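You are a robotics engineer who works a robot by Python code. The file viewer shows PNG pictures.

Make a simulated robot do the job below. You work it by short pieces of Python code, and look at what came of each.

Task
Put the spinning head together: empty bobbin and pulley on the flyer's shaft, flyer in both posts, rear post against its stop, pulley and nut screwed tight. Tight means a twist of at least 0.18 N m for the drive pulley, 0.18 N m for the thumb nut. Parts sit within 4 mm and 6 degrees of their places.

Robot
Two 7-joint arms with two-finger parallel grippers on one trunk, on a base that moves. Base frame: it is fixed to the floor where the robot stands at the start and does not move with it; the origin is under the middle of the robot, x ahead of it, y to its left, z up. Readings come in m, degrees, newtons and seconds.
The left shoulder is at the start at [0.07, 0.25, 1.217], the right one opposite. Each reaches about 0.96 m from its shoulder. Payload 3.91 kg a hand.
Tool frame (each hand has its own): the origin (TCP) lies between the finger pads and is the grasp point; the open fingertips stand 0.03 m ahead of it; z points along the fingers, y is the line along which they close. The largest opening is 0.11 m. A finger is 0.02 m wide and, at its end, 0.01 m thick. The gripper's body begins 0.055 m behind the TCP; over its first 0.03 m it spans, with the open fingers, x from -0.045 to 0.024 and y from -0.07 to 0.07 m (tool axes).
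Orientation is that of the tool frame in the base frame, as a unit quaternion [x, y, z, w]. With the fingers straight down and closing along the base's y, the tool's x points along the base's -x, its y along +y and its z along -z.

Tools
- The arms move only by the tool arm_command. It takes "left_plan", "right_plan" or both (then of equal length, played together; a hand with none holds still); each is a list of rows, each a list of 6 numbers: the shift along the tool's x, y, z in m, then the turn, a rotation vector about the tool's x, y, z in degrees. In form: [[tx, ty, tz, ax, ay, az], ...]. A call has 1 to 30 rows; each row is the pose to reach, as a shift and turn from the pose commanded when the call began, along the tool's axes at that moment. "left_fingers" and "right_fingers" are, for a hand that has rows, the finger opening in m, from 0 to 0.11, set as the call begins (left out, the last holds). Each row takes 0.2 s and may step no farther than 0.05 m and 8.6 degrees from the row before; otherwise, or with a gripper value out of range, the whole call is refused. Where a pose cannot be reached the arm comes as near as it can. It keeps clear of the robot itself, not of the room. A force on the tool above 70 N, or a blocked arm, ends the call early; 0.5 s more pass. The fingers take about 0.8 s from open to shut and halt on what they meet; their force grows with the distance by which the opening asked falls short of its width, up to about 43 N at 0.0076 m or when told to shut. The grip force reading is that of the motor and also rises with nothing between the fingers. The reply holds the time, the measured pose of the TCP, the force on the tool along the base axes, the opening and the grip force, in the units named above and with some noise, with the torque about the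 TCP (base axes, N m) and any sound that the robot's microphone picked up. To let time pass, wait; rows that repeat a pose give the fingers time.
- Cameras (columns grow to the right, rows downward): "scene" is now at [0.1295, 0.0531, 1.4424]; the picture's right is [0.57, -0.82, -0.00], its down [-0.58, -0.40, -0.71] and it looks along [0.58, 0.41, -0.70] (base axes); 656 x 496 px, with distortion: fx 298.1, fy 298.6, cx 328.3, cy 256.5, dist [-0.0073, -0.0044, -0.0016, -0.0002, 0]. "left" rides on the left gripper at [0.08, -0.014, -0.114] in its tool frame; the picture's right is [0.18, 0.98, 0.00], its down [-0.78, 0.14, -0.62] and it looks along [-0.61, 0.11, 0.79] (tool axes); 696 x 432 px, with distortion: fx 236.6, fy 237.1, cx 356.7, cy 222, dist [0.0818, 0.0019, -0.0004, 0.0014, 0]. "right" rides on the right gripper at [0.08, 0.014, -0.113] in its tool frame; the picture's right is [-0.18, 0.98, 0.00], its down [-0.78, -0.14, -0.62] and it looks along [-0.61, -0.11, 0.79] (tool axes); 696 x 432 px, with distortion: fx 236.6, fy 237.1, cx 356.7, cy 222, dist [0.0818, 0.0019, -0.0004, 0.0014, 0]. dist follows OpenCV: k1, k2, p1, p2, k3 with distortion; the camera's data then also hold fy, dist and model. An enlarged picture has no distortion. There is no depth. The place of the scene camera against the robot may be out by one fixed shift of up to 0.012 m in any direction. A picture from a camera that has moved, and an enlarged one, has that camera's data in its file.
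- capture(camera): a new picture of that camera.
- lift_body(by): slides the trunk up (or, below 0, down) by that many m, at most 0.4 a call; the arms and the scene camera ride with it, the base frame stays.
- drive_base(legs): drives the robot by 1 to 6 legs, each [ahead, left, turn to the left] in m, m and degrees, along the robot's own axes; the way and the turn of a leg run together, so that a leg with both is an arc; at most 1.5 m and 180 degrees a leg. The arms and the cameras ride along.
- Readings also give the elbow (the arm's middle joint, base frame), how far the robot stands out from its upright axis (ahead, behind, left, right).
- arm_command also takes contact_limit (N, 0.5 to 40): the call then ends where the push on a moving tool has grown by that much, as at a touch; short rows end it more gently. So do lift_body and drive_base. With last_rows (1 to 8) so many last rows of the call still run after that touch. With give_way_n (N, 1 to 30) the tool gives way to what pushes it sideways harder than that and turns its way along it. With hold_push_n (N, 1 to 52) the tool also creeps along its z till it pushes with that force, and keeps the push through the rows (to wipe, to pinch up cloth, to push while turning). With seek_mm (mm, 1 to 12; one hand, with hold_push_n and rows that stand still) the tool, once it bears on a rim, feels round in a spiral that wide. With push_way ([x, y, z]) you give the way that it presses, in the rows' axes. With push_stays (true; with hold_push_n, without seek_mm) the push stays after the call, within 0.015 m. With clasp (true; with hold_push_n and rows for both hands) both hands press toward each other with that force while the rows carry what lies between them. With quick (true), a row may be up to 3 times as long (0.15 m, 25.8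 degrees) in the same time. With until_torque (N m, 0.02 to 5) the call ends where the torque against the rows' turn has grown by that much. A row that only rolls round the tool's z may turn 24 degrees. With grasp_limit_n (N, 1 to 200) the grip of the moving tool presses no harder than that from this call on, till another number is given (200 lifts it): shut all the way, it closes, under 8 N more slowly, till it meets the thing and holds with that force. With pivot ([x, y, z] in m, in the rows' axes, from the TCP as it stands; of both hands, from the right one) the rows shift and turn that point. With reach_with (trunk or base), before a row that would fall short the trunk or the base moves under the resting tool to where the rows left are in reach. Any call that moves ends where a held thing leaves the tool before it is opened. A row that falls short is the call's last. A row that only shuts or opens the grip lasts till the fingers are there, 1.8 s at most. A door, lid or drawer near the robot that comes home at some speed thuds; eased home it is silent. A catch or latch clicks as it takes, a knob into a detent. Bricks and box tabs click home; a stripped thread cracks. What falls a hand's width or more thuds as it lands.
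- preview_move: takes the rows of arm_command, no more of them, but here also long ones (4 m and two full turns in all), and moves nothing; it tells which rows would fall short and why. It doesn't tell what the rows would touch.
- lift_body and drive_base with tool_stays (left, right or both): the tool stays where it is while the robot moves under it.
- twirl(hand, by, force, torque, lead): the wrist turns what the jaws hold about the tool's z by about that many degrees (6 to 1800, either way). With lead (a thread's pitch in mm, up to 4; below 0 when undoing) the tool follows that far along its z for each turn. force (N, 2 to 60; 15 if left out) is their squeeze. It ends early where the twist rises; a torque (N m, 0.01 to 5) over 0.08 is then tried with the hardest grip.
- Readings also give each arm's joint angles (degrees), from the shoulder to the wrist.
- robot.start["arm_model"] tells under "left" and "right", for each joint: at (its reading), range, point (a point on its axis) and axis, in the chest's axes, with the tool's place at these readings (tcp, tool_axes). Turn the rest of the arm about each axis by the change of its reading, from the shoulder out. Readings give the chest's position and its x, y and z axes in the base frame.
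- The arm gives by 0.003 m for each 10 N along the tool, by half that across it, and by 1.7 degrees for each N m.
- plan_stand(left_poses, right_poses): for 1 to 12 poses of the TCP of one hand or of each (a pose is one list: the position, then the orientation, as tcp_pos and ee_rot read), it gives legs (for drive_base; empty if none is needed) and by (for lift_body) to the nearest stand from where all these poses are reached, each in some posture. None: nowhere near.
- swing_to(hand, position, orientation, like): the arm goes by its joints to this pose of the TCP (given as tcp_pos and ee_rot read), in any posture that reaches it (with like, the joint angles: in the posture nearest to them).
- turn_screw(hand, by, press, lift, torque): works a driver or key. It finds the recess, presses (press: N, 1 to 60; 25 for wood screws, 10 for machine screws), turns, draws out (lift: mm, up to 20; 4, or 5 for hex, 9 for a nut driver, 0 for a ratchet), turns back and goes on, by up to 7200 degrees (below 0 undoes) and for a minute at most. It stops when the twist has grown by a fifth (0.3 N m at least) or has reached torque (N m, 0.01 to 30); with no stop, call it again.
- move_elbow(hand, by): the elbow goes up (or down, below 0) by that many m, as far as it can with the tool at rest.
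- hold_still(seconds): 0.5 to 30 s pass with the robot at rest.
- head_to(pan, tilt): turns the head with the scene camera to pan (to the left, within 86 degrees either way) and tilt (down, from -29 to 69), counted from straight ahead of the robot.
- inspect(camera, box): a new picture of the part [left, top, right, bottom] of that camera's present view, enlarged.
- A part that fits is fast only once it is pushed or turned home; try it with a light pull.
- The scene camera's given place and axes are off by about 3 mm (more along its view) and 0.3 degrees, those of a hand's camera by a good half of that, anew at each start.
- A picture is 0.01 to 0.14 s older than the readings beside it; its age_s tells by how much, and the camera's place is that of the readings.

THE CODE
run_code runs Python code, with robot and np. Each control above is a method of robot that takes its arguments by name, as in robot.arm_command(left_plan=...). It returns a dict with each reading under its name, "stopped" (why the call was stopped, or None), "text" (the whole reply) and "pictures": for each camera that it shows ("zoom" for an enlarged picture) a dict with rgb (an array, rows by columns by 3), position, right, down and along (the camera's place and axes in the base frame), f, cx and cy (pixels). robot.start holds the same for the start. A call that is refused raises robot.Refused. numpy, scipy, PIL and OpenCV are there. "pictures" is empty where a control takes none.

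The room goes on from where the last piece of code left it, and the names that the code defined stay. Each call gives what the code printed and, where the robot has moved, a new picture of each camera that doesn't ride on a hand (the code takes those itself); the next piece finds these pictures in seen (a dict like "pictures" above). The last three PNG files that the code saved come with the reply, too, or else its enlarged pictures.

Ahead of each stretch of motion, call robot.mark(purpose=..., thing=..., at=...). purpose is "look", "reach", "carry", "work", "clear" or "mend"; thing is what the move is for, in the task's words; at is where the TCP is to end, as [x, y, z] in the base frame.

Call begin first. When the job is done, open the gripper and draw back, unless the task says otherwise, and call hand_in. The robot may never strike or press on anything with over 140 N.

Request:
begin()

```text
The code runs in /workdir/runs/start0.
time: 0.0
left_tcp_pos: [0.5075, 0.3965, 1.1774]
left_ee_rot: [0.0, 1.0, 0.0, 0.0]
left_wrist_force: [0.2, -0.4, 0.4]
left_torque: [0.0, -0.01, -0.02]
left_finger_gap: 0.1101
left_gripper_force: 0.0
left_joint angles: [84.2, 66.3, -58.6, 108.8, 96.3, -115.2, 43.3]
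left_elbow: [0.2456, 0.6079, 1.2087]
right_tcp_pos: [0.4968, -0.0639, 1.1811]
right_ee_rot: [0.0, 1.0, -0.001, -0.001]
right_wrist_force: [-0.2, 0.2, 0.4]
right_torque: [0.04, -0.01, 0.0]
right_finger_gap: 0.11
right_gripper_force: 0.1
right_joint angles: [104.5, 28.5, -83.0, 107.9, -73.5, 99.1, -98.5]
right_elbow: [0.4201, -0.4243, 1.3097]
trunk travel left (down, up): [-0.652, 0.288]
robot x, y, heading: [-0.0013, -0.0002, 0.1]
stands out: [0.565, 0.29, 0.692, 0.491]
chest position: [0.0036, 0.0019, 1.2167]
chest axes: [[1.0, 0.0, -0.0037], [0.0, 1.0, -0.0011], [0.0037, 0.0011, 1.0]]
head pan, tilt: [34.7, 44.5]
at 0 s; pictures: scene
```

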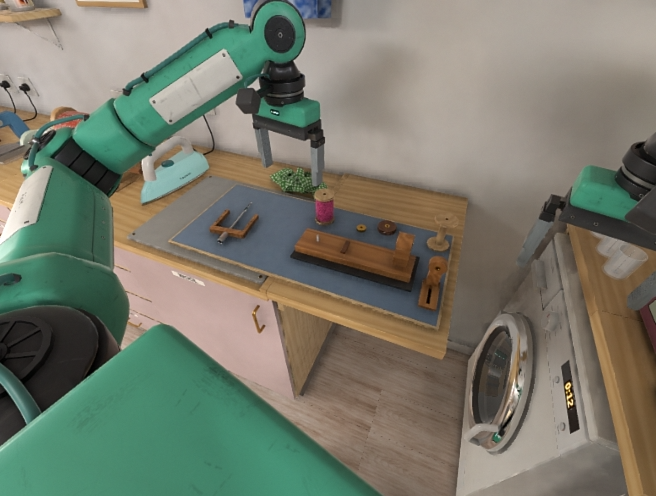

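```python
from PIL import Image
import json
print(robot.start.keys())
print(json.dumps(robot.start['arm_model'],default=lambda o:np.asarray(o).tolist()))
P={}
def save(p,name,scale=1):
    im=Image.fromarray(np.asarray(p['rgb']).astype('uint8'))
    if scale!=1: im=im.resize((int(im.width*scale),int(im.height*scale)),Image.LANCZOS)
    im.save(name+'.png'); P[name]=p
r=robot.inspect(camera='scene',box=[190,170,470,330])
p=r['pictures']['zoom']; print({k:v for k,v in p.items() if k!='rgb'},p['rgb'].shape); save(p,'z0')
r=robot.capture(camera='left'); p=r['pictures']['left']; print({k:v for k,v in p.items() if k!='rgb'},p['rgb'].shape);save(p,'l0',2)
r=robot.capture(camera='right'); p=r['pictures']['right']; save(p,'r0',2)
```

```text
dict_keys(['stopped', 'text', 'time', 'left_tcp_pos', 'left_ee_rot', 'left_wrist_force', 'left_torque', 'left_finger_gap', 'left_gripper_force', 'left_joint angles', 'left_elbow', 'right_tcp_pos', 'right_ee_rot', 'right_wrist_force', 'right_torque', 'right_finger_gap', 'right_gripper_force', 'right_joint angles', 'right_elbow', 'trunk travel left (down, up)', 'robot x, y, heading', 'stands out', 'chest position', 'chest axes', 'head pan, tilt', 'pictures', 'arm_model'])
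{"left": {"at": [84.17, 66.33, -58.63, 108.8, 96.34, -115.2, 43.27], "range": [[-66.0, 170.0], [-23.0, 147.0], [-147.0, 147.0], [2.0, 144.0], [-164.0, 164.0], [-115.0, 115.0], [-172.0, 172.0]], "point": [[0.0655, 0.173, 0.0008], [0.0655, 0.2486, 0.0009], [0.1135, 0.3586, -0.0037], [0.2419, 0.6081, -0.0056], [0.3325, 0.5498, 0.0474], [0.4976, 0.3938, 0.1556], [0.498, 0.3939, 0.1006]], "axis": [[0.0, -1.0, -0.0011], [0.0979, -0.0011, 0.9952], [-0.3995, -0.9159, 0.0383], [0.3909, -0.208, -0.8966], [-0.6562, 0.6202, -0.4299], [-0.6847, -0.7288, -0.0062], [-0.0077, -0.0014, 1.0]], "slides": [false, false, false, false, false, false, false], "tcp": [0.4991, 0.3941, -0.0344], "tool_axes": [[-1.0, -0.001, -0.0077], [-0.001, 1.0, 0.0014], [0.0077, 0.0014, -1.0]]}, "right": {"at": [104.53, 28.51, -82.96, 107.86, -73.52, 99.09, -98.55], "range": [[-66.0, 170.0], [-23.0, 147.0], [-147.0, 147.0], [2.0, 144.0], [-164.0, 164.0], [-115.0, 115.0], [-172.0, 172.0]], "point": [[0.0655, -0.1758, 0.0004], [0.0655, -0.2514, 0.0003], [0.1675, -0.3087, 0.0271], [0.414, -0.425, 0.0943], [0.45, -0.3131, 0.119], [0.4867, -0.0675, 0.1593], [0.4871, -0.0674, 0.1043]], "axis": [[0.0, -1.0, -0.0011], [0.2545, 0.0011, -0.9671], [0.8498, -0.4776, 0.2231], [-0.3092, -0.1088, 0.9448], [0.1459, 0.9763, 0.1601], [-0.9889, 0.1488, -0.0062], [0.0065, 0.0013, -1.0]], "slides": [false, false, false, false, false, false, false], "tcp": [0.488, -0.0673, -0.0307], "tool_axes": [[-1.0, 0.0002, -0.0065], [0.0002, 1.0, 0.0013], [0.0065, 0.0013, -1.0]]}}
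{'position': array([0.1295, 0.0531, 1.4424]), 'right': array([ 0.5695, -0.822 , -0.0012]), 'down': array([-0.5786, -0.3999, -0.7109]), 'along': array([ 0.5838,  0.4055, -0.7033]), 'f': 696.2, 'cx': 323.7, 'cy': 265.4, 'age_s': 0.117} (502, 656, 3)
{'position': array([0.4273, 0.3822, 1.2908]), 'right': array([-0.1789,  0.9839, -0.0012]), 'down': array([0.7749, 0.1416, 0.6161]), 'along': array([ 0.6064,  0.1093, -0.7876]), 'f': 236.6, 'cx': 356.7, 'cy': 222.0, 'fy': 237.1, 'dist': array([ 0.0818,  0.0019, -0.0004,  0.0014,  0.    ]), 'model': 'radial', 'age_s': 0.117} (432, 696, 3)
at 0 s; pictures: z0.png, l0.png, r0.png
```

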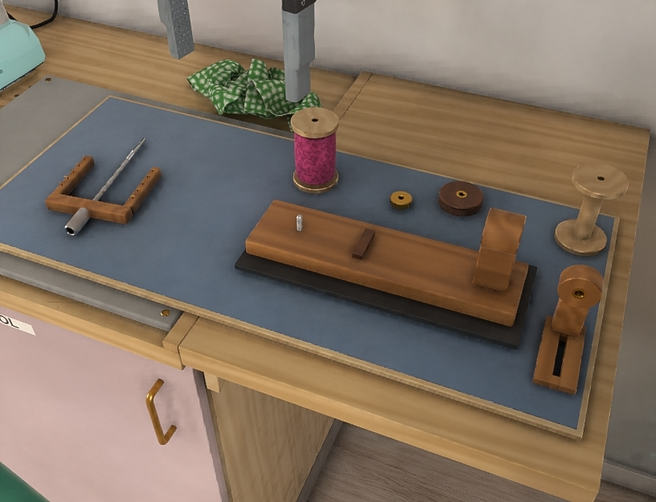

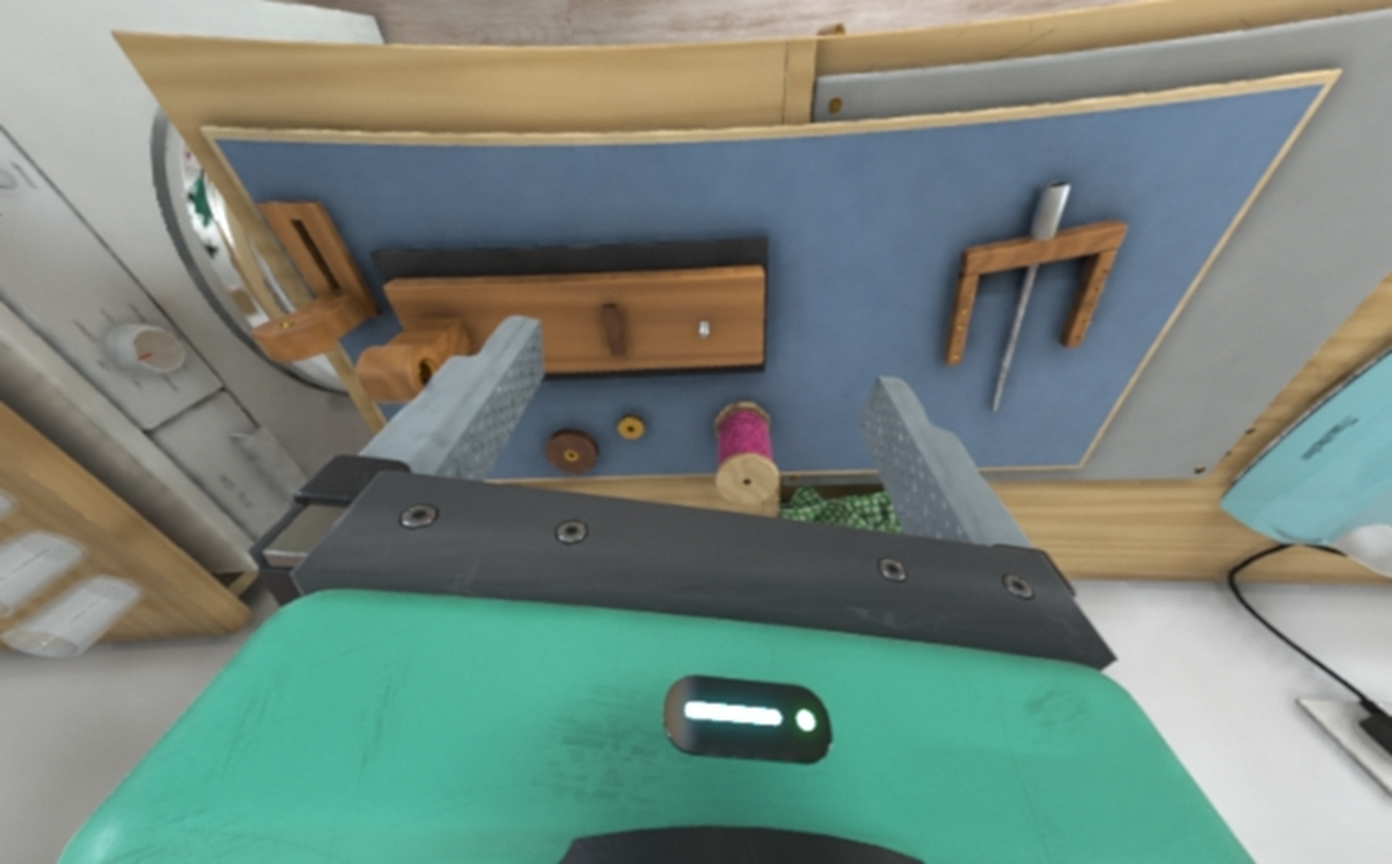

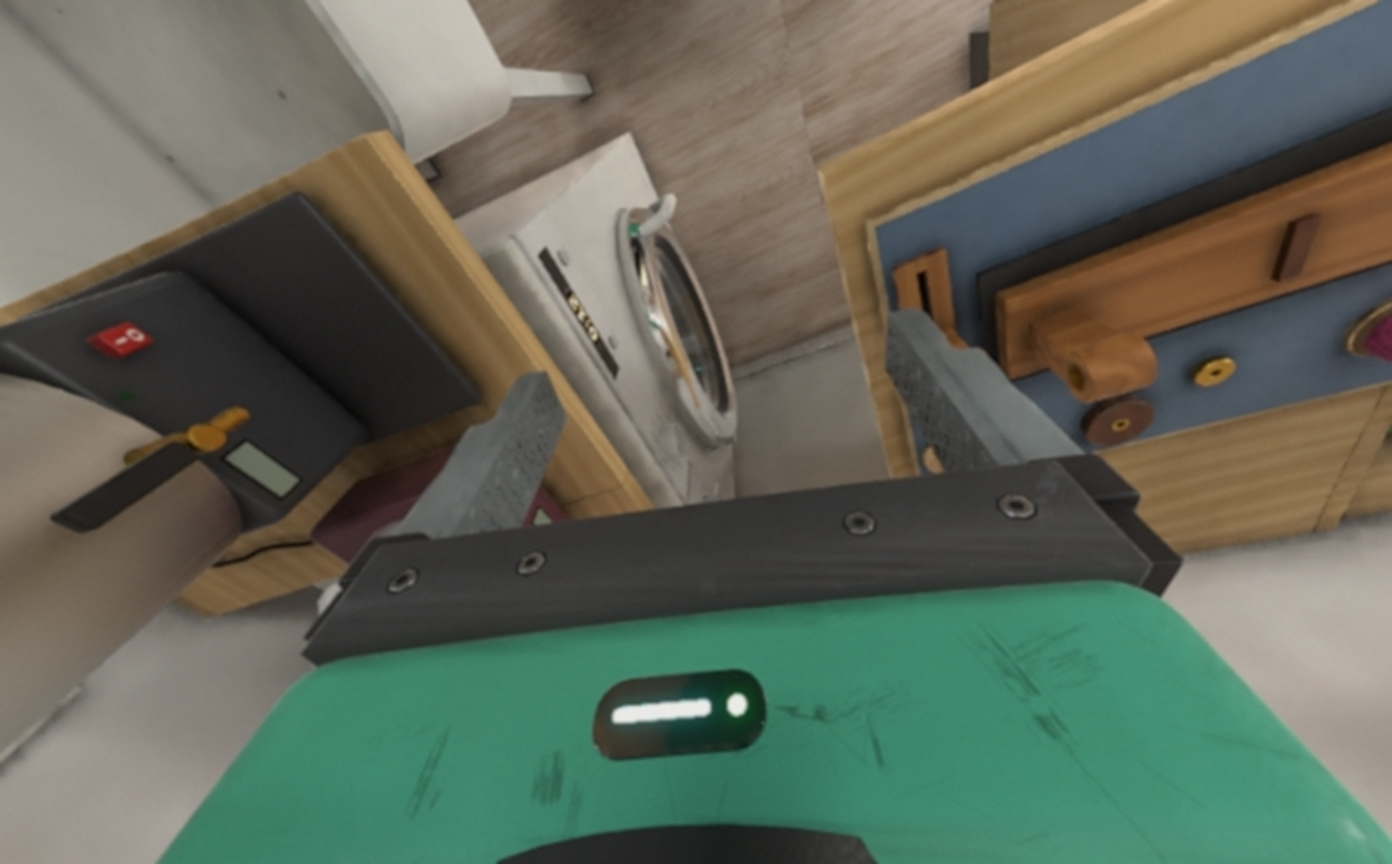

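```python
def zoom(cam,box,name,scale=1.5):
    r=robot.inspect(camera=cam,box=box); p=r['pictures']['zoom']; save(p,name,scale); p['scale']=scale
    print(name,p['rgb'].shape,p['f'],p['cx'],p['cy']); return p
zoom('scene',[195,190,275,255],'s_fly')
zoom('scene',[375,205,475,315],'s_right')
zoom('scene',[295,180,405,265],'s_mid')
```

```text
s_fly (502, 656, 3) 2304.4 1050.0 512.6
s_right (502, 656, 3) 1358.5 -114.0 233.9
s_mid (502, 656, 3) 1762.2 199.6 451.1
at 0 s; pictures: s_fly.png, s_right.png, s_mid.png
```

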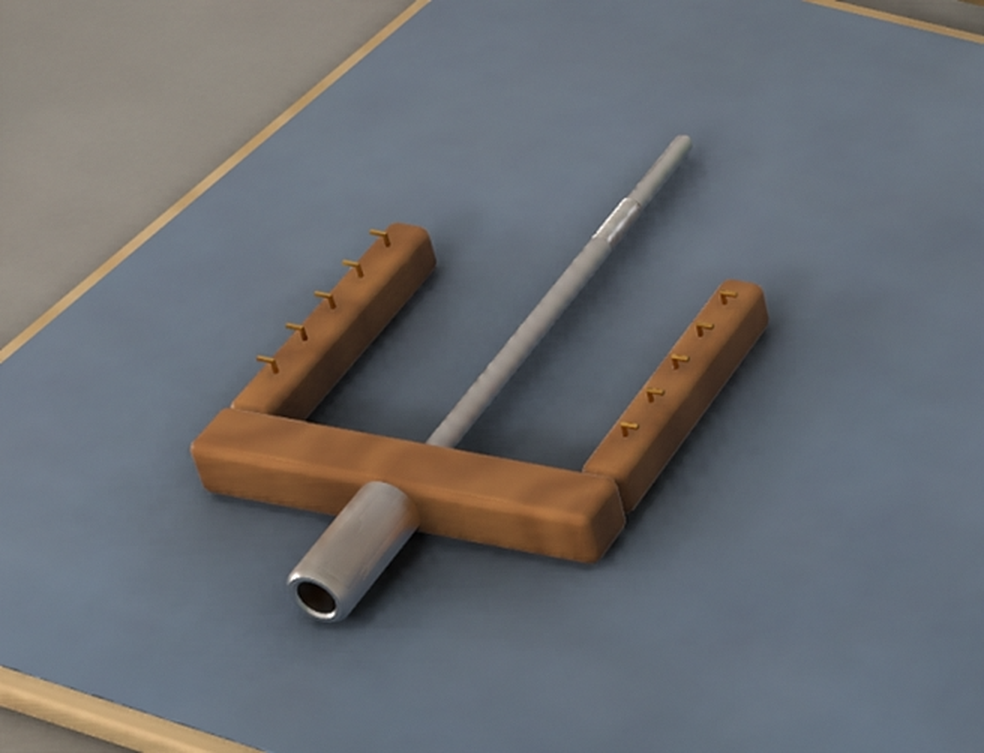

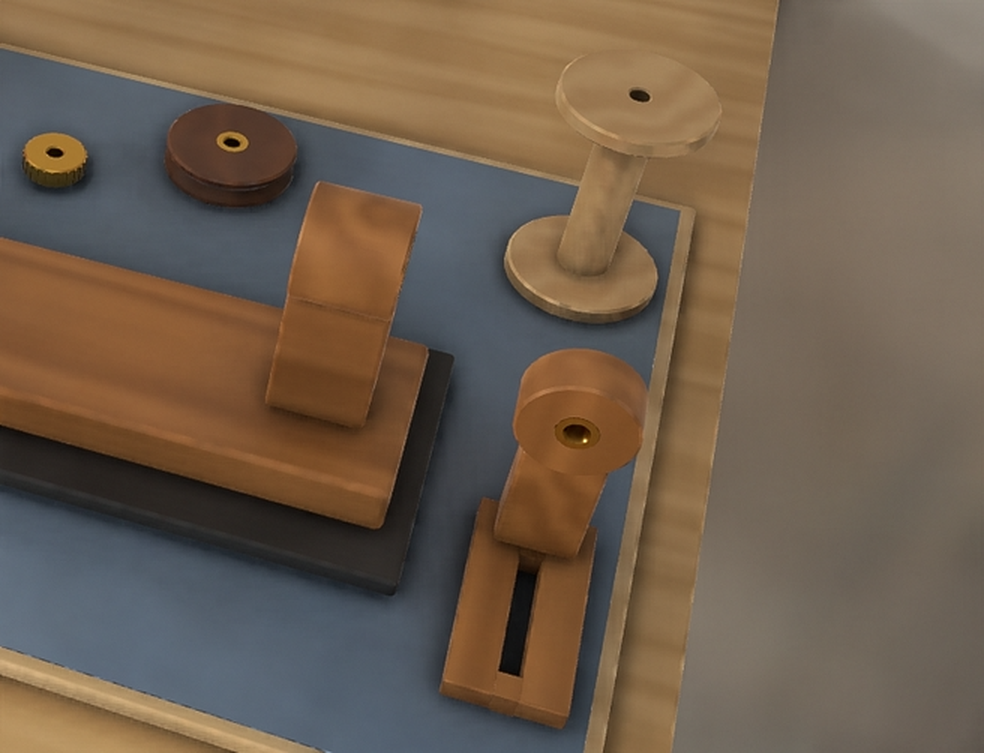

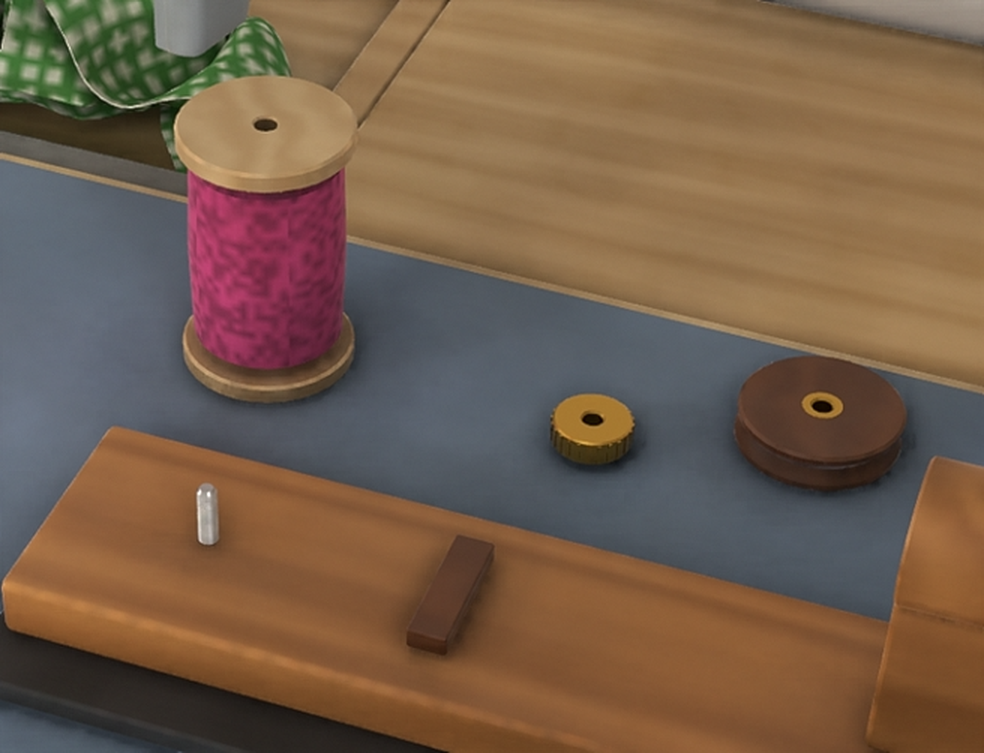

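```python
zoom('left',[440,80,600,215],'l_fly')
zoom('left',[105,85,265,215],'l_right')
zoom('left',[255,130,415,265],'l_mid')
```

```text
l_fly (434, 696, 3) 789.9 -161.8 455.4
l_right (434, 696, 3) 818.9 905.5 456.1
l_mid (434, 696, 3) 769.9 416.9 294.9
at 0 s; pictures: l_fly.png, l_right.png, l_mid.png
```

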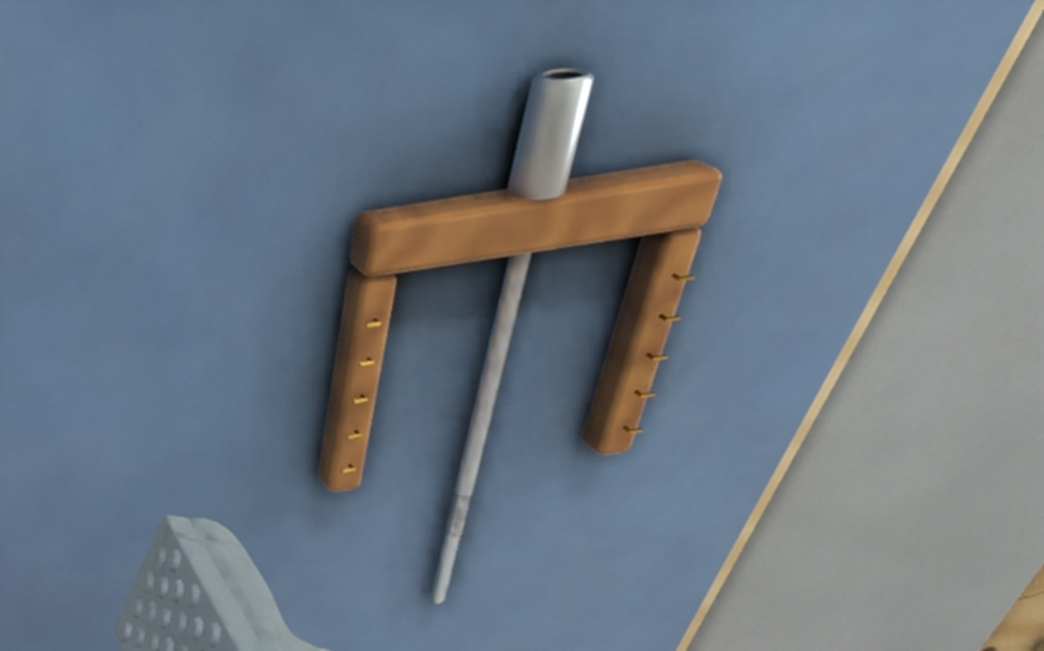

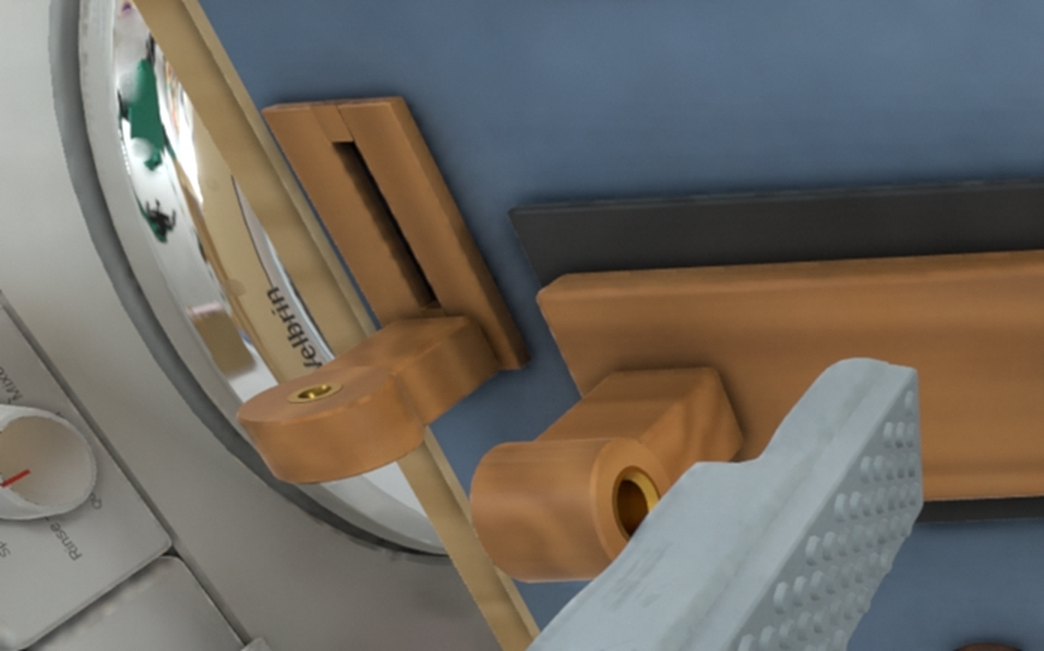

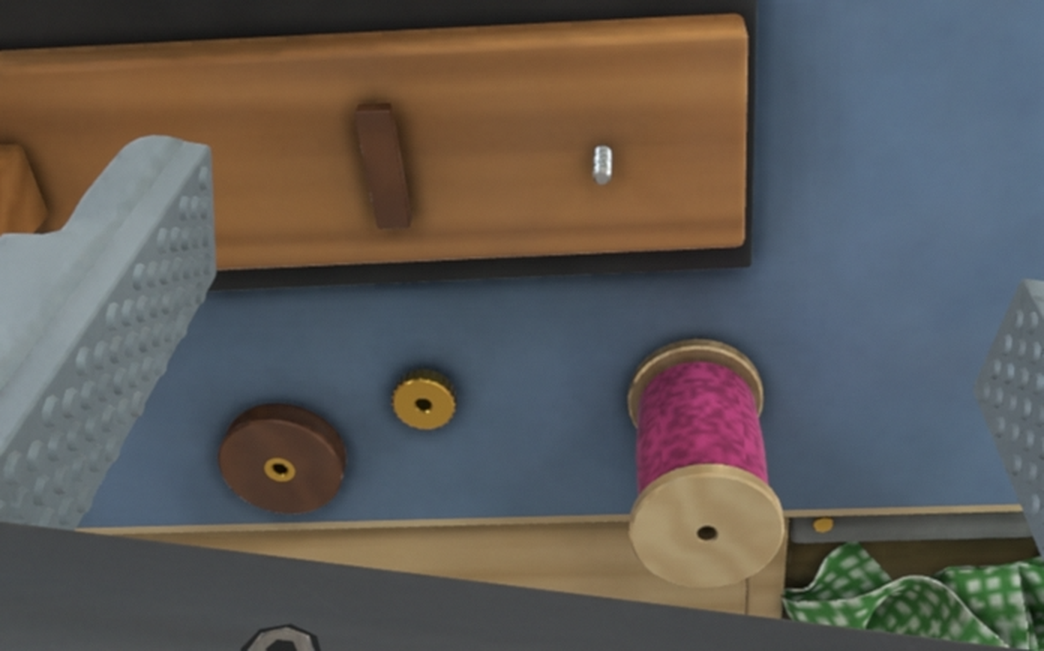

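```python
zoom('right',[490,120,640,240],'r_a')
zoom('right',[576,70,696,200],'r_b')
zoom('right',[400,70,540,190],'r_c')
import cv2
from scipy.spatial.transform import Rotation as Rot
np.set_printoptions(precision=4,suppress=True)
def ray(name,u,v):
    p=P[name] if isinstance(name,str) else name
    s=p.get('scale',1)
    u=(u+0.5)/s-0.5; v=(v+0.5)/s-0.5
    f=p['f']; fy=p.get('fy',f)
    if 'dist' in p and p['dist'] is not None:
        K=np.array([[f,0,p['cx']],[0,fy,p['cy']],[0,0,1.]])
        x,y=cv2.undistortPointsIter(np.array([[[u,v]]],float),K,np.asarray(p['dist'],float),None,None,(3,100,1e-9))[0,0]
    else: x=(u-p['cx'])/f; y=(v-p['cy'])/fy
    d=np.asarray(p['along'])+x*np.asarray(p['right'])+y*np.asarray(p['down'])
    return np.asarray(p['position'],float),d/np.linalg.norm(d)
def tri(*obs):
    A=np.zeros((3,3));b=np.zeros(3);rs=[ray(*o) for o in obs]
    for o,d in rs:
        M=np.eye(3)-np.outer(d,d);A+=M;b+=M@o
    X=np.linalg.solve(A,b)
    return X,np.array([np.linalg.norm(np.cross(X-o,d))*1000 for o,d in rs])
def onz(name,u,v,z):
    o,d=ray(name,u,v); return o+d*(z-o[2])/d[2]
def proj(name,X):
    p=P[name] if isinstance(name,str) else name
    s=p.get('scale',1); d=np.asarray(X)-np.asarray(p['position'])
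    z=d@p['along'];x=d@p['right']/z;y=d@p['down']/z
    if 'dist' in p and p['dist'] is not None:
        k1,k2,p1,p2,k3=p['dist'];r2=x*x+y*y;k=1+k1*r2+k2*r2*r2+k3*r2**3
        x,y=x*k+2*p1*x*y+p2*(r2+2*x*x),y*k+p1*(r2+2*y*y)+2*p2*x*y
    u=p['f']*x+p['cx'];v=p.get('fy',p['f'])*y+p['cy']
    return np.array([(u+.5)*s-.5,(v+.5)*s-.5]).T
print('nut',tri(('s_mid',593,419),('l_mid',424,404)))
print('pulley',tri(('s_mid',822,405),('l_mid',280,469)))
print('fullbob',tri(('s_mid',265,124),('l_mid',707,533)))
print('stud top',tri(('s_mid',206,487),('l_mid',602,177)))
print('shaft tip',tri(('s_fly',683,140),('l_fly',439,601)))
print('orifice',tri(('s_fly',316,597),('l_fly',566,74)))
print('rear post hole',tri(('s_right',577,432),('l_right',315,393)))
print('slot end1',tri(('s_right',498,672),('l_right',353,141)))
print('slot end2',tri(('s_right',521,677),('l_right',332,143)))
print('stop',tri(('s_mid',458,535),('l_mid',411,225)),tri(('s_mid',494,545),('l_mid',378,227)),tri(('s_mid',407,631),('l_mid',391,109)),tri(('s_mid',445,640),('l_mid',356,111)))
```

```text
r_a (434, 696, 3) 890.9 -376.3 368.2
r_b (434, 696, 3) 858.3 -519.2 503.5
r_c (434, 696, 3) 885.0 -56.7 547.9
nut (array([0.7175, 0.3498, 0.9102]), array([1.7864, 1.7864]))
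pulley (array([0.7618, 0.2921, 0.9123]), array([2.2083, 2.2083]))
fullbob (array([0.6927, 0.4582, 0.9929]), array([1.4477, 1.4477]))
stud top (array([0.5858, 0.4028, 0.9503]), array([0.2975, 0.2975]))
shaft tip (array([0.6287, 0.6847, 0.9157]), array([2.6388, 2.6388]))
orifice (array([0.4554, 0.6307, 0.9073]), array([3.0702, 3.0702]))
rear post hole (array([0.6329, 0.1115, 0.9609]), array([2.1817, 2.1817]))
slot end1 (array([0.5794, 0.1018, 0.9007]), array([1.1723, 1.1723]))
slot end2 (array([0.5815, 0.0951, 0.9006]), array([1.4876, 1.4876]))
stop (array([0.6235, 0.3419, 0.9343]), array([1.4154, 1.4154])) (array([0.626 , 0.331 , 0.9343]), array([1.1436, 1.1436])) (array([0.5835, 0.3329, 0.9328]), array([0.9078, 0.9078])) (array([0.586 , 0.322 , 0.9333]), array([0.9153, 0.9153]))
at 0 s; pictures: r_a.png, r_b.png, r_c.png
```

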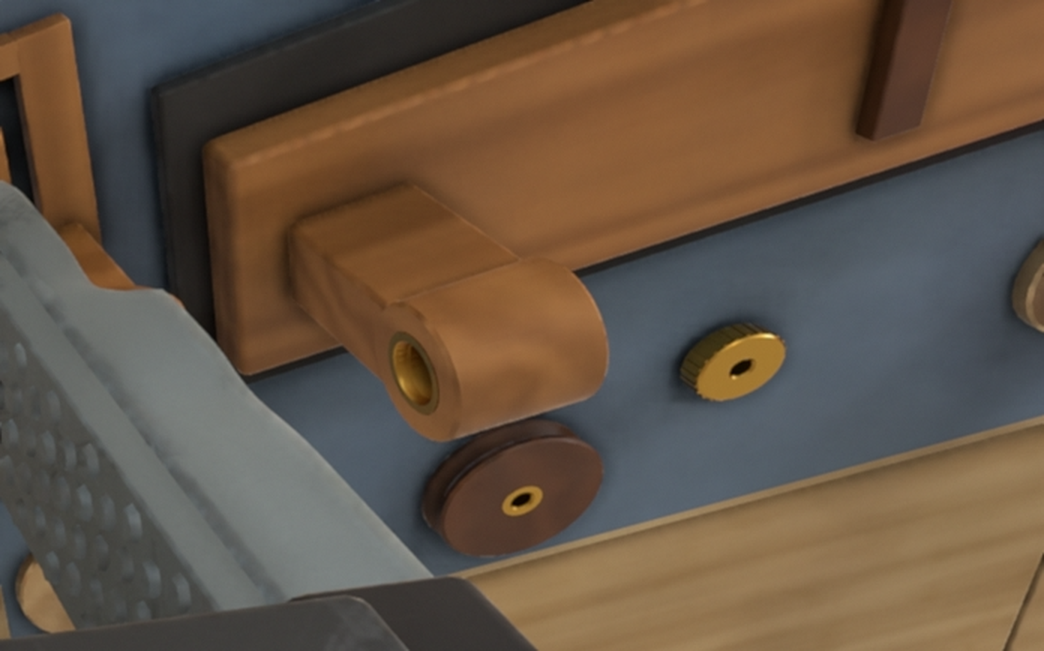

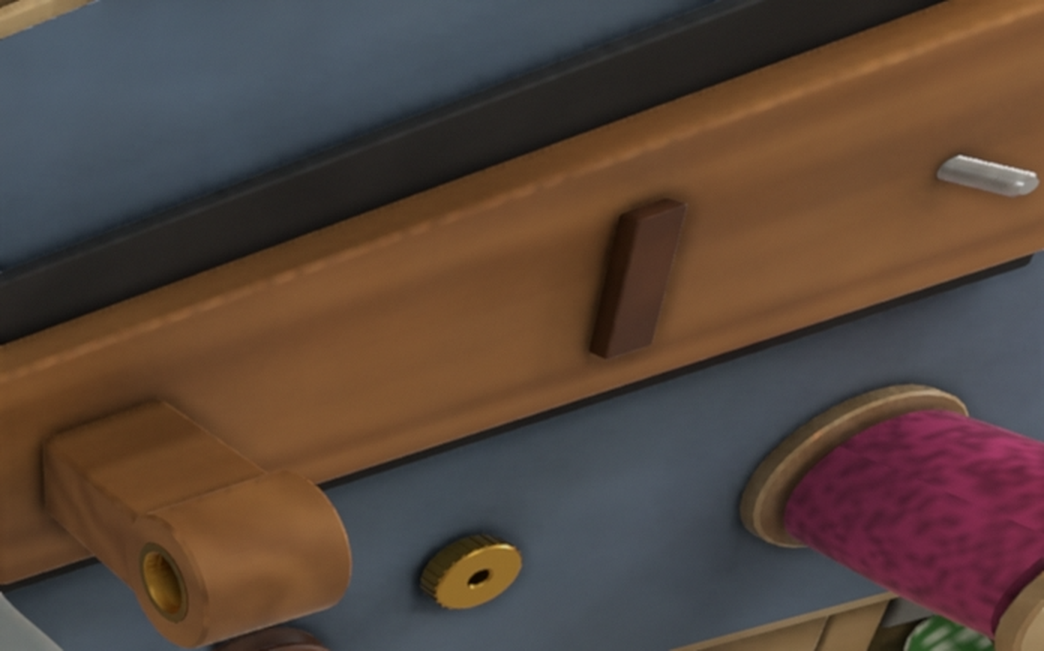

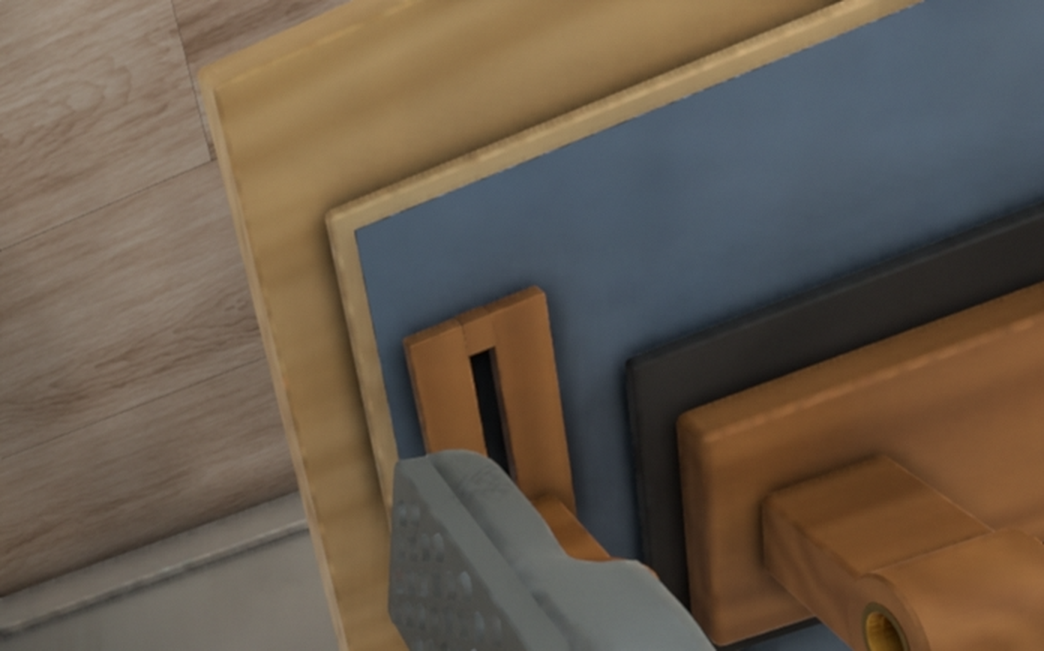

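```python
from scipy.optimize import least_squares
F={'nut':[('s_mid',593,419),('l_mid',424,404),('r_a',741,368)],
'pul':[('s_mid',822,405),('l_mid',280,469),('r_a',522,500)],
'stud':[('s_mid',206,487),('l_mid',602,177),('r_b',1030,183)],
'st1':[('s_mid',458,535),('l_mid',411,225),('r_b',652,347)],
'st2':[('s_mid',494,545),('l_mid',378,227),('r_b',607,358)],
'st3':[('s_mid',407,631),('l_mid',391,109),('r_b',686,203)],
'st4':[('s_mid',445,640),('l_mid',356,111),('r_b',638,219)],
'sl1':[('s_right',498,672),('l_right',353,141),('r_c',495,346)],
'sl2':[('s_right',521,677),('l_right',332,143),('r_c',470,356)],
'fb':[('s_mid',265,124),('l_mid',707,533)],
'tip':[('s_fly',683,140),('l_fly',439,601)],
'ori':[('s_fly',316,597),('l_fly',566,74)],
'rph':[('s_right',577,432),('l_right',315,393)],
'hk1':[('s_fly',387,245),('l_fly',625,429)],
'hk2':[('s_fly',275,373),('l_fly',674,276)],
}
CAMOF={'s':0,'l':1,'r':2}
def corr_ray(o,x):
    i=CAMOF[o[0][0]]; p,d=ray(*o); return p+x[6*i:6*i+3],Rot.from_rotvec(x[6*i+3:6*i+6]).apply(d)
def tri_r(rs):
    A=np.zeros((3,3));b=np.zeros(3)
    for o,d in rs:
        M=np.eye(3)-np.outer(d,d);A+=M;b+=M@o
    return np.linalg.solve(A,b)
def res(x):
    out=[]
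    for k,obs in F.items():
        rs=[corr_ray(o,x) for o in obs];X=tri_r(rs)
        for o,d in rs: out+=list(np.cross(X-o,d)/0.0005)
    sig=np.array([.007]*3+[.004]*3+([.0015]*3+[.003]*3)*2)
    return np.r_[out,x/sig]
sol=least_squares(res,np.zeros(18),x_scale=0.001); XC=sol.x; print(XC.reshape(3,6)*1000,sol.cost)
def tri0(*obs):
    rs=[corr_ray(o,XC) for o in obs];X=tri_r(rs);return X,np.array([np.linalg.norm(np.cross(X-o,d))*1000 for o,d in rs])
def onz0(n,u,v,z):
    o,d=corr_ray((n,u,v),XC);return o+d*(z-o[2])/d[2]
for k,obs in F.items(): print(k,*tri0(*obs))
zoom('scene',[420,205,470,258],'s_bob')
zoom('scene',[408,250,458,315],'s_rp')
zoom('scene',[345,210,425,290],'s_fp')
```

```text
[[-1.3469 -1.9223 -5.8499 -2.8329  1.9236 -2.2448]
 [-0.3831  0.0322  0.2708  1.4899  0.1216 -0.2962]
 [ 0.445   0.0561 -0.0022 -0.306  -0.8561  0.766 ]] 5.548579259641298
nut [0.7277 0.3497 0.8937] [0.0536 0.0954 0.0639]
pul [0.7715 0.2902 0.8975] [0.1595 0.1    0.2189]
stud [0.5928 0.4045 0.9335] [0.2265 0.2245 0.394 ]
st1 [0.6305 0.3414 0.9196] [0.2613 0.6814 0.7741]
st2 [0.6325 0.3301 0.9199] [0.0994 0.0122 0.0895]
st3 [0.5885 0.3319 0.9188] [0.1725 0.1516 0.0659]
st4 [0.5909 0.3206 0.9193] [0.1841 0.0642 0.2344]
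sl1 [0.581  0.0971 0.8915] [0.3467 0.3539 0.0693]
sl2 [0.583  0.0902 0.8912] [0.0805 0.1377 0.1925]
fb [0.7082 0.4643 0.9731] [0.1246 0.1246]
tip [0.6462 0.7075 0.8861] [0.1739 0.1739]
ori [0.4581 0.6391 0.891 ] [0.1802 0.1802]
rph [0.6354 0.1068 0.9522] [0.1125 0.1125]
hk1 [0.5606 0.7283 0.8936] [0.0446 0.0446]
hk2 [0.5069 0.7089 0.8946] [0.0458 0.0458]
s_bob (502, 656, 3) 2823.4 -778.8 486.4
s_rp (502, 656, 3) 2298.4 -481.0 49.5
s_fp (502, 656, 3) 1872.3 -28.6 291.1
at 0 s; pictures: s_bob.png, s_rp.png, s_fp.png
```

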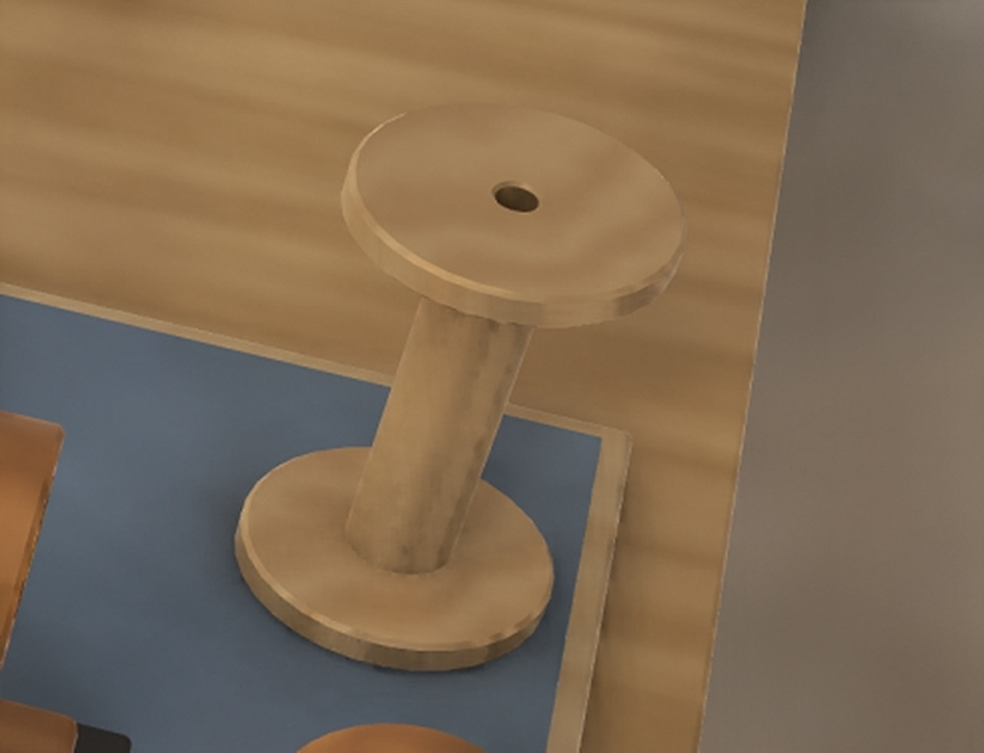

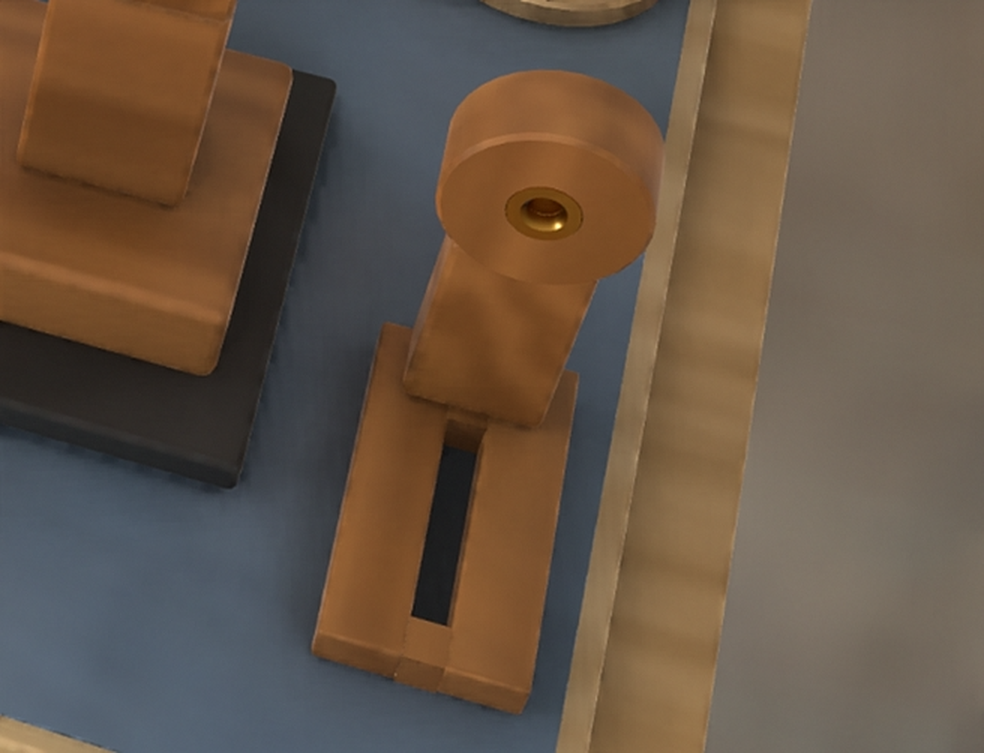

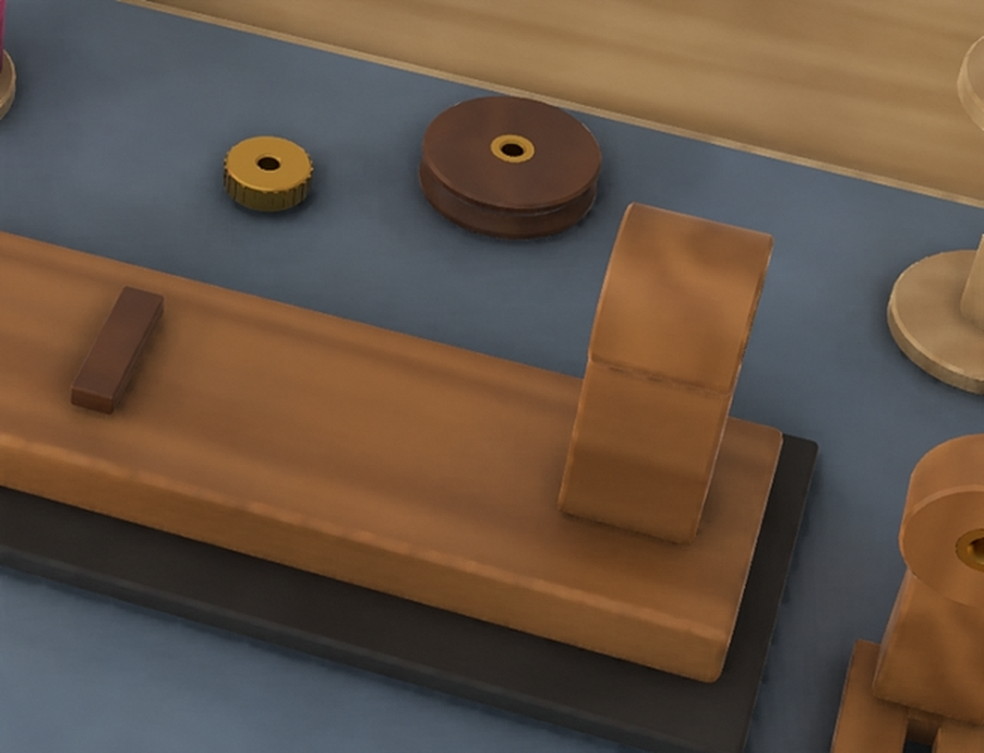

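```python
for n in list(P):
    if n[0] in CAMOF and n[1]=='_' and not P[n].get('corr'):
        i=CAMOF[n[0]];p=dict(P[n]);p['raw']=P[n];R=Rot.from_rotvec(XC[6*i+3:6*i+6])
        p['position']=p['position']+XC[6*i:6*i+3]
        for k in('right','down','along'):p[k]=R.apply(np.array(p[k]))
        p['corr']=True;P[n]=p
print('mat corner',tri(('r_c',355,230),('s_right',580,790)))
print('front post outer hole', ray('r_a',412,371))
print('fp base near-left',tri(('s_fp',559,510),('l_right',714,368),('r_a',410,184)))
print('fp base near-right',tri(('s_fp',693,545),('l_right',614,371),('r_a',292,222)))
print('fp neck near-left',tri(('s_fp',588,360),('r_a',524,260)))
print('fp neck near-right',tri(('s_fp',732,394),('r_a',386,305),('l_right',533,441)))
print('black corner',tri(('s_rp',237,479),('r_c',633,361),('l_right',510,210)))
print('rp foot end L',tri(('s_rp',314,632),('l_right',400,101),('r_c',544,292)))
print('rp foot end R',tri(('s_rp',531,690),('l_right',263,110),('r_c',408,344)))
print('rp foot front L',tri(('s_rp',384,323),('l_right',519,369)))
print('rp slot front L',tri(('s_rp',447,418),('l_right',442,307)))
for nm,uv in [('footFR',(579,374)),('footFL',(384,323)),('footBL',(314,632)),('footBR',(531,690)),('slotFL',(447,418)),('slotFR',(485,428)),('slotBL',(409,617)),('slotBR',(451,627)),('postL',(404,393)),('postR',(541,428))]:
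    print(nm,onz('s_rp',*uv,0.8914))
print('flyer')
for nm,a,b in [('barL_front',(193,445),(722,174)),('barR_front',(596,522),(368,224)),('barR_back',(617,478),(365,275)),('barL_back',(228,408),(706,225)),('armR end',(747,286),(343,489)),('armL end',(412,228),(614,453)),('thr start',(604,240),(464,497)),('thr end',(632,203),(455,535))]:
    print(nm,*tri(('s_fly',*a),('l_fly',*b)))
def ortho(name,z,c,half,res=0.0002,out=None,yaw=0):
    n=int(2*half/res); g=(np.arange(n)-n/2+.5)*res
    U,V=np.meshgrid(g,g); a=np.radians(yaw)
    ex=np.array([np.cos(a),np.sin(a)]);ey=np.array([-np.sin(a),np.cos(a)])
    X=np.c_[c[0]-V.ravel()*ex[0]-U.ravel()*ey[0],c[1]-V.ravel()*ex[1]-U.ravel()*ey[1],np.full(n*n,z)]
    p=P[name];uv=(proj(name,X)+.5)/p.get('scale',1)-.5
    im=cv2.remap(np.asarray(p['rgb']).astype('uint8'),uv[:,0].reshape(n,n).astype('f4'),uv[:,1].reshape(n,n).astype('f4'),cv2.INTER_CUBIC)
    if out: Image.fromarray(im).save(out+'.png')
    return im
def circ(name,pts,z):
    Q=np.array([onz(name,*q,z)[:2] for q in pts]);A=np.c_[2*Q,np.ones(len(Q))];s=np.linalg.lstsq(A,(Q**2).sum(1),rcond=None)[0]
    r=np.sqrt(s[2]+s[0]**2+s[1]**2);return s[:2],2*r,(np.linalg.norm(Q-s[:2],axis=1)-r)*1000
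print('bob top',onz('s_bob',516,196,0.9731),circ('s_bob',[(350,165),(470,104),(685,225),(560,303),(410,262)],0.9731))
print('bob bottom',circ('s_bob',[(238,525),(350,447),(553,570),(430,654),(300,608)],0.888))
print('pul',circ('s_fp',[(421,152),(512,96),(602,155),(512,209)],0.8975))
print('nut',circ('s_fp',[(225,163),(268,136),(312,165),(268,192)],0.8937))
```

```text
mat corner (array([0.538 , 0.0552, 0.9055]), array([4.4516, 4.4516]))
front post outer hole (array([ 0.4185, -0.051 ,  1.2964]), array([ 0.5055,  0.5038, -0.7005]))
fp base near-left (array([0.6261, 0.2064, 0.9143]), array([0.2965, 0.1756, 0.1415]))
fp base near-right (array([0.633 , 0.1737, 0.9145]), array([0.8938, 0.4397, 0.571 ]))
fp neck near-left (array([0.6265, 0.2076, 0.9656]), array([0.3055, 0.3055]))
fp neck near-right (array([0.6335, 0.1742, 0.9658]), array([1.4307, 0.2228, 1.6437]))
black corner (array([0.594 , 0.139 , 0.8908]), array([0.375 , 0.7091, 0.7779]))
rp foot end L (array([0.5685, 0.1116, 0.8881]), array([0.7459, 0.7631, 0.1772]))
rp foot end R (array([0.5769, 0.0719, 0.8907]), array([0.8695, 0.3346, 0.8984]))
rp foot front L (array([0.6501, 0.1299, 0.8914]), array([0.512, 0.512]))
rp slot front L (array([0.6319, 0.1097, 0.8918]), array([0.044, 0.044]))
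footFR [0.659  0.0916 0.8914]
footFL [0.6494 0.13   0.8914]
footBL [0.5668 0.1111 0.8914]
footBR [0.5775 0.0719 0.8914]
slotFL [0.6323 0.1097 0.8914]
slotFR [0.6342 0.1024 0.8914]
slotBL [0.5805 0.0974 0.8914]
slotBR [0.5829 0.0898 0.8914]
postL [0.6337 0.1194 0.8914]
postR [0.6407 0.093  0.8914]
flyer
barL_front [0.4749 0.7006 0.8971] [0.2402 0.2402]
barR_front [0.509  0.5969 0.8988] [0.4973 0.4973]
barR_back [0.5243 0.605  0.8979] [0.0746 0.0746]
barL_back [0.4902 0.707  0.8956] [0.4727 0.4727]
armR end [0.6026 0.6397 0.8921] [0.1027 0.1027]
armL end [0.5709 0.7315 0.8917] [0.3847 0.3847]
thr start [0.5994 0.6899 0.8878] [0.1269 0.1269]
thr end [0.6153 0.6955 0.888 ] [0.0086 0.0086]
bob top [0.7917 0.1454 0.9731] (array([0.7902, 0.1451]), np.float64(0.05739848895448672), array([-0.0635, -0.0359,  0.1038, -0.2066,  0.2005]))
bob bottom (array([0.793, 0.145]), np.float64(0.05831346719688731), array([ 0.3842, -0.0036, -0.1826,  0.5483, -0.7646]))
pul (array([0.7701, 0.29  ]), np.float64(0.054603335907358476), array([ 0.0271, -0.0262,  0.0275, -0.0284]))
nut (array([0.7274, 0.3496]), np.float64(0.026572335049323114), array([-0.1094,  0.1062, -0.107 ,  0.1085]))
at 0 s; pictures: none, as the robot has not moved
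```

```python
def corr0(n):
    i=CAMOF[n[0]];p=dict(P[n]);p['raw']=P[n];R=Rot.from_rotvec(XC[6*i+3:6*i+6])
    p['position']=p['position']+XC[6*i:6*i+3]
    for k in('right','down','along'):p[k]=R.apply(np.array(p[k]))
    p['corr']=True;P[n]=p
zoom('scene',[225,75,355,195],'s_hand');corr0('s_hand')
zoom('left',[486,170,520,210],'l_thr');corr0('l_thr')
zoom('left',[80,40,160,100],'l_cor');corr0('l_cor')
P['s_0']=robot.start['pictures']['scene'];corr0('s_0')
for uv in [(444,352),(268,291),(115,238)]: print(onz('s_0',*uv,0.872))
print(onz('s_0',296,400,0.0),onz('s_0',254,310,0.78))
```

```text
s_hand (502, 656, 3) 1245.6 488.4 757.8
l_thr (434, 696, 3) 2642.9 -1231.0 562.8
l_cor (434, 696, 3) 1799.9 1986.2 1268.0
[0.5019 0.0226 0.872 ]
[0.4158 0.4257 0.872 ]
[0.3081 0.9196 0.872 ]
[0.459  0.4602 0.    ] [0.3942 0.4735 0.78  ]
at 0 s; pictures: s_hand.png, l_thr.png, l_cor.png
```

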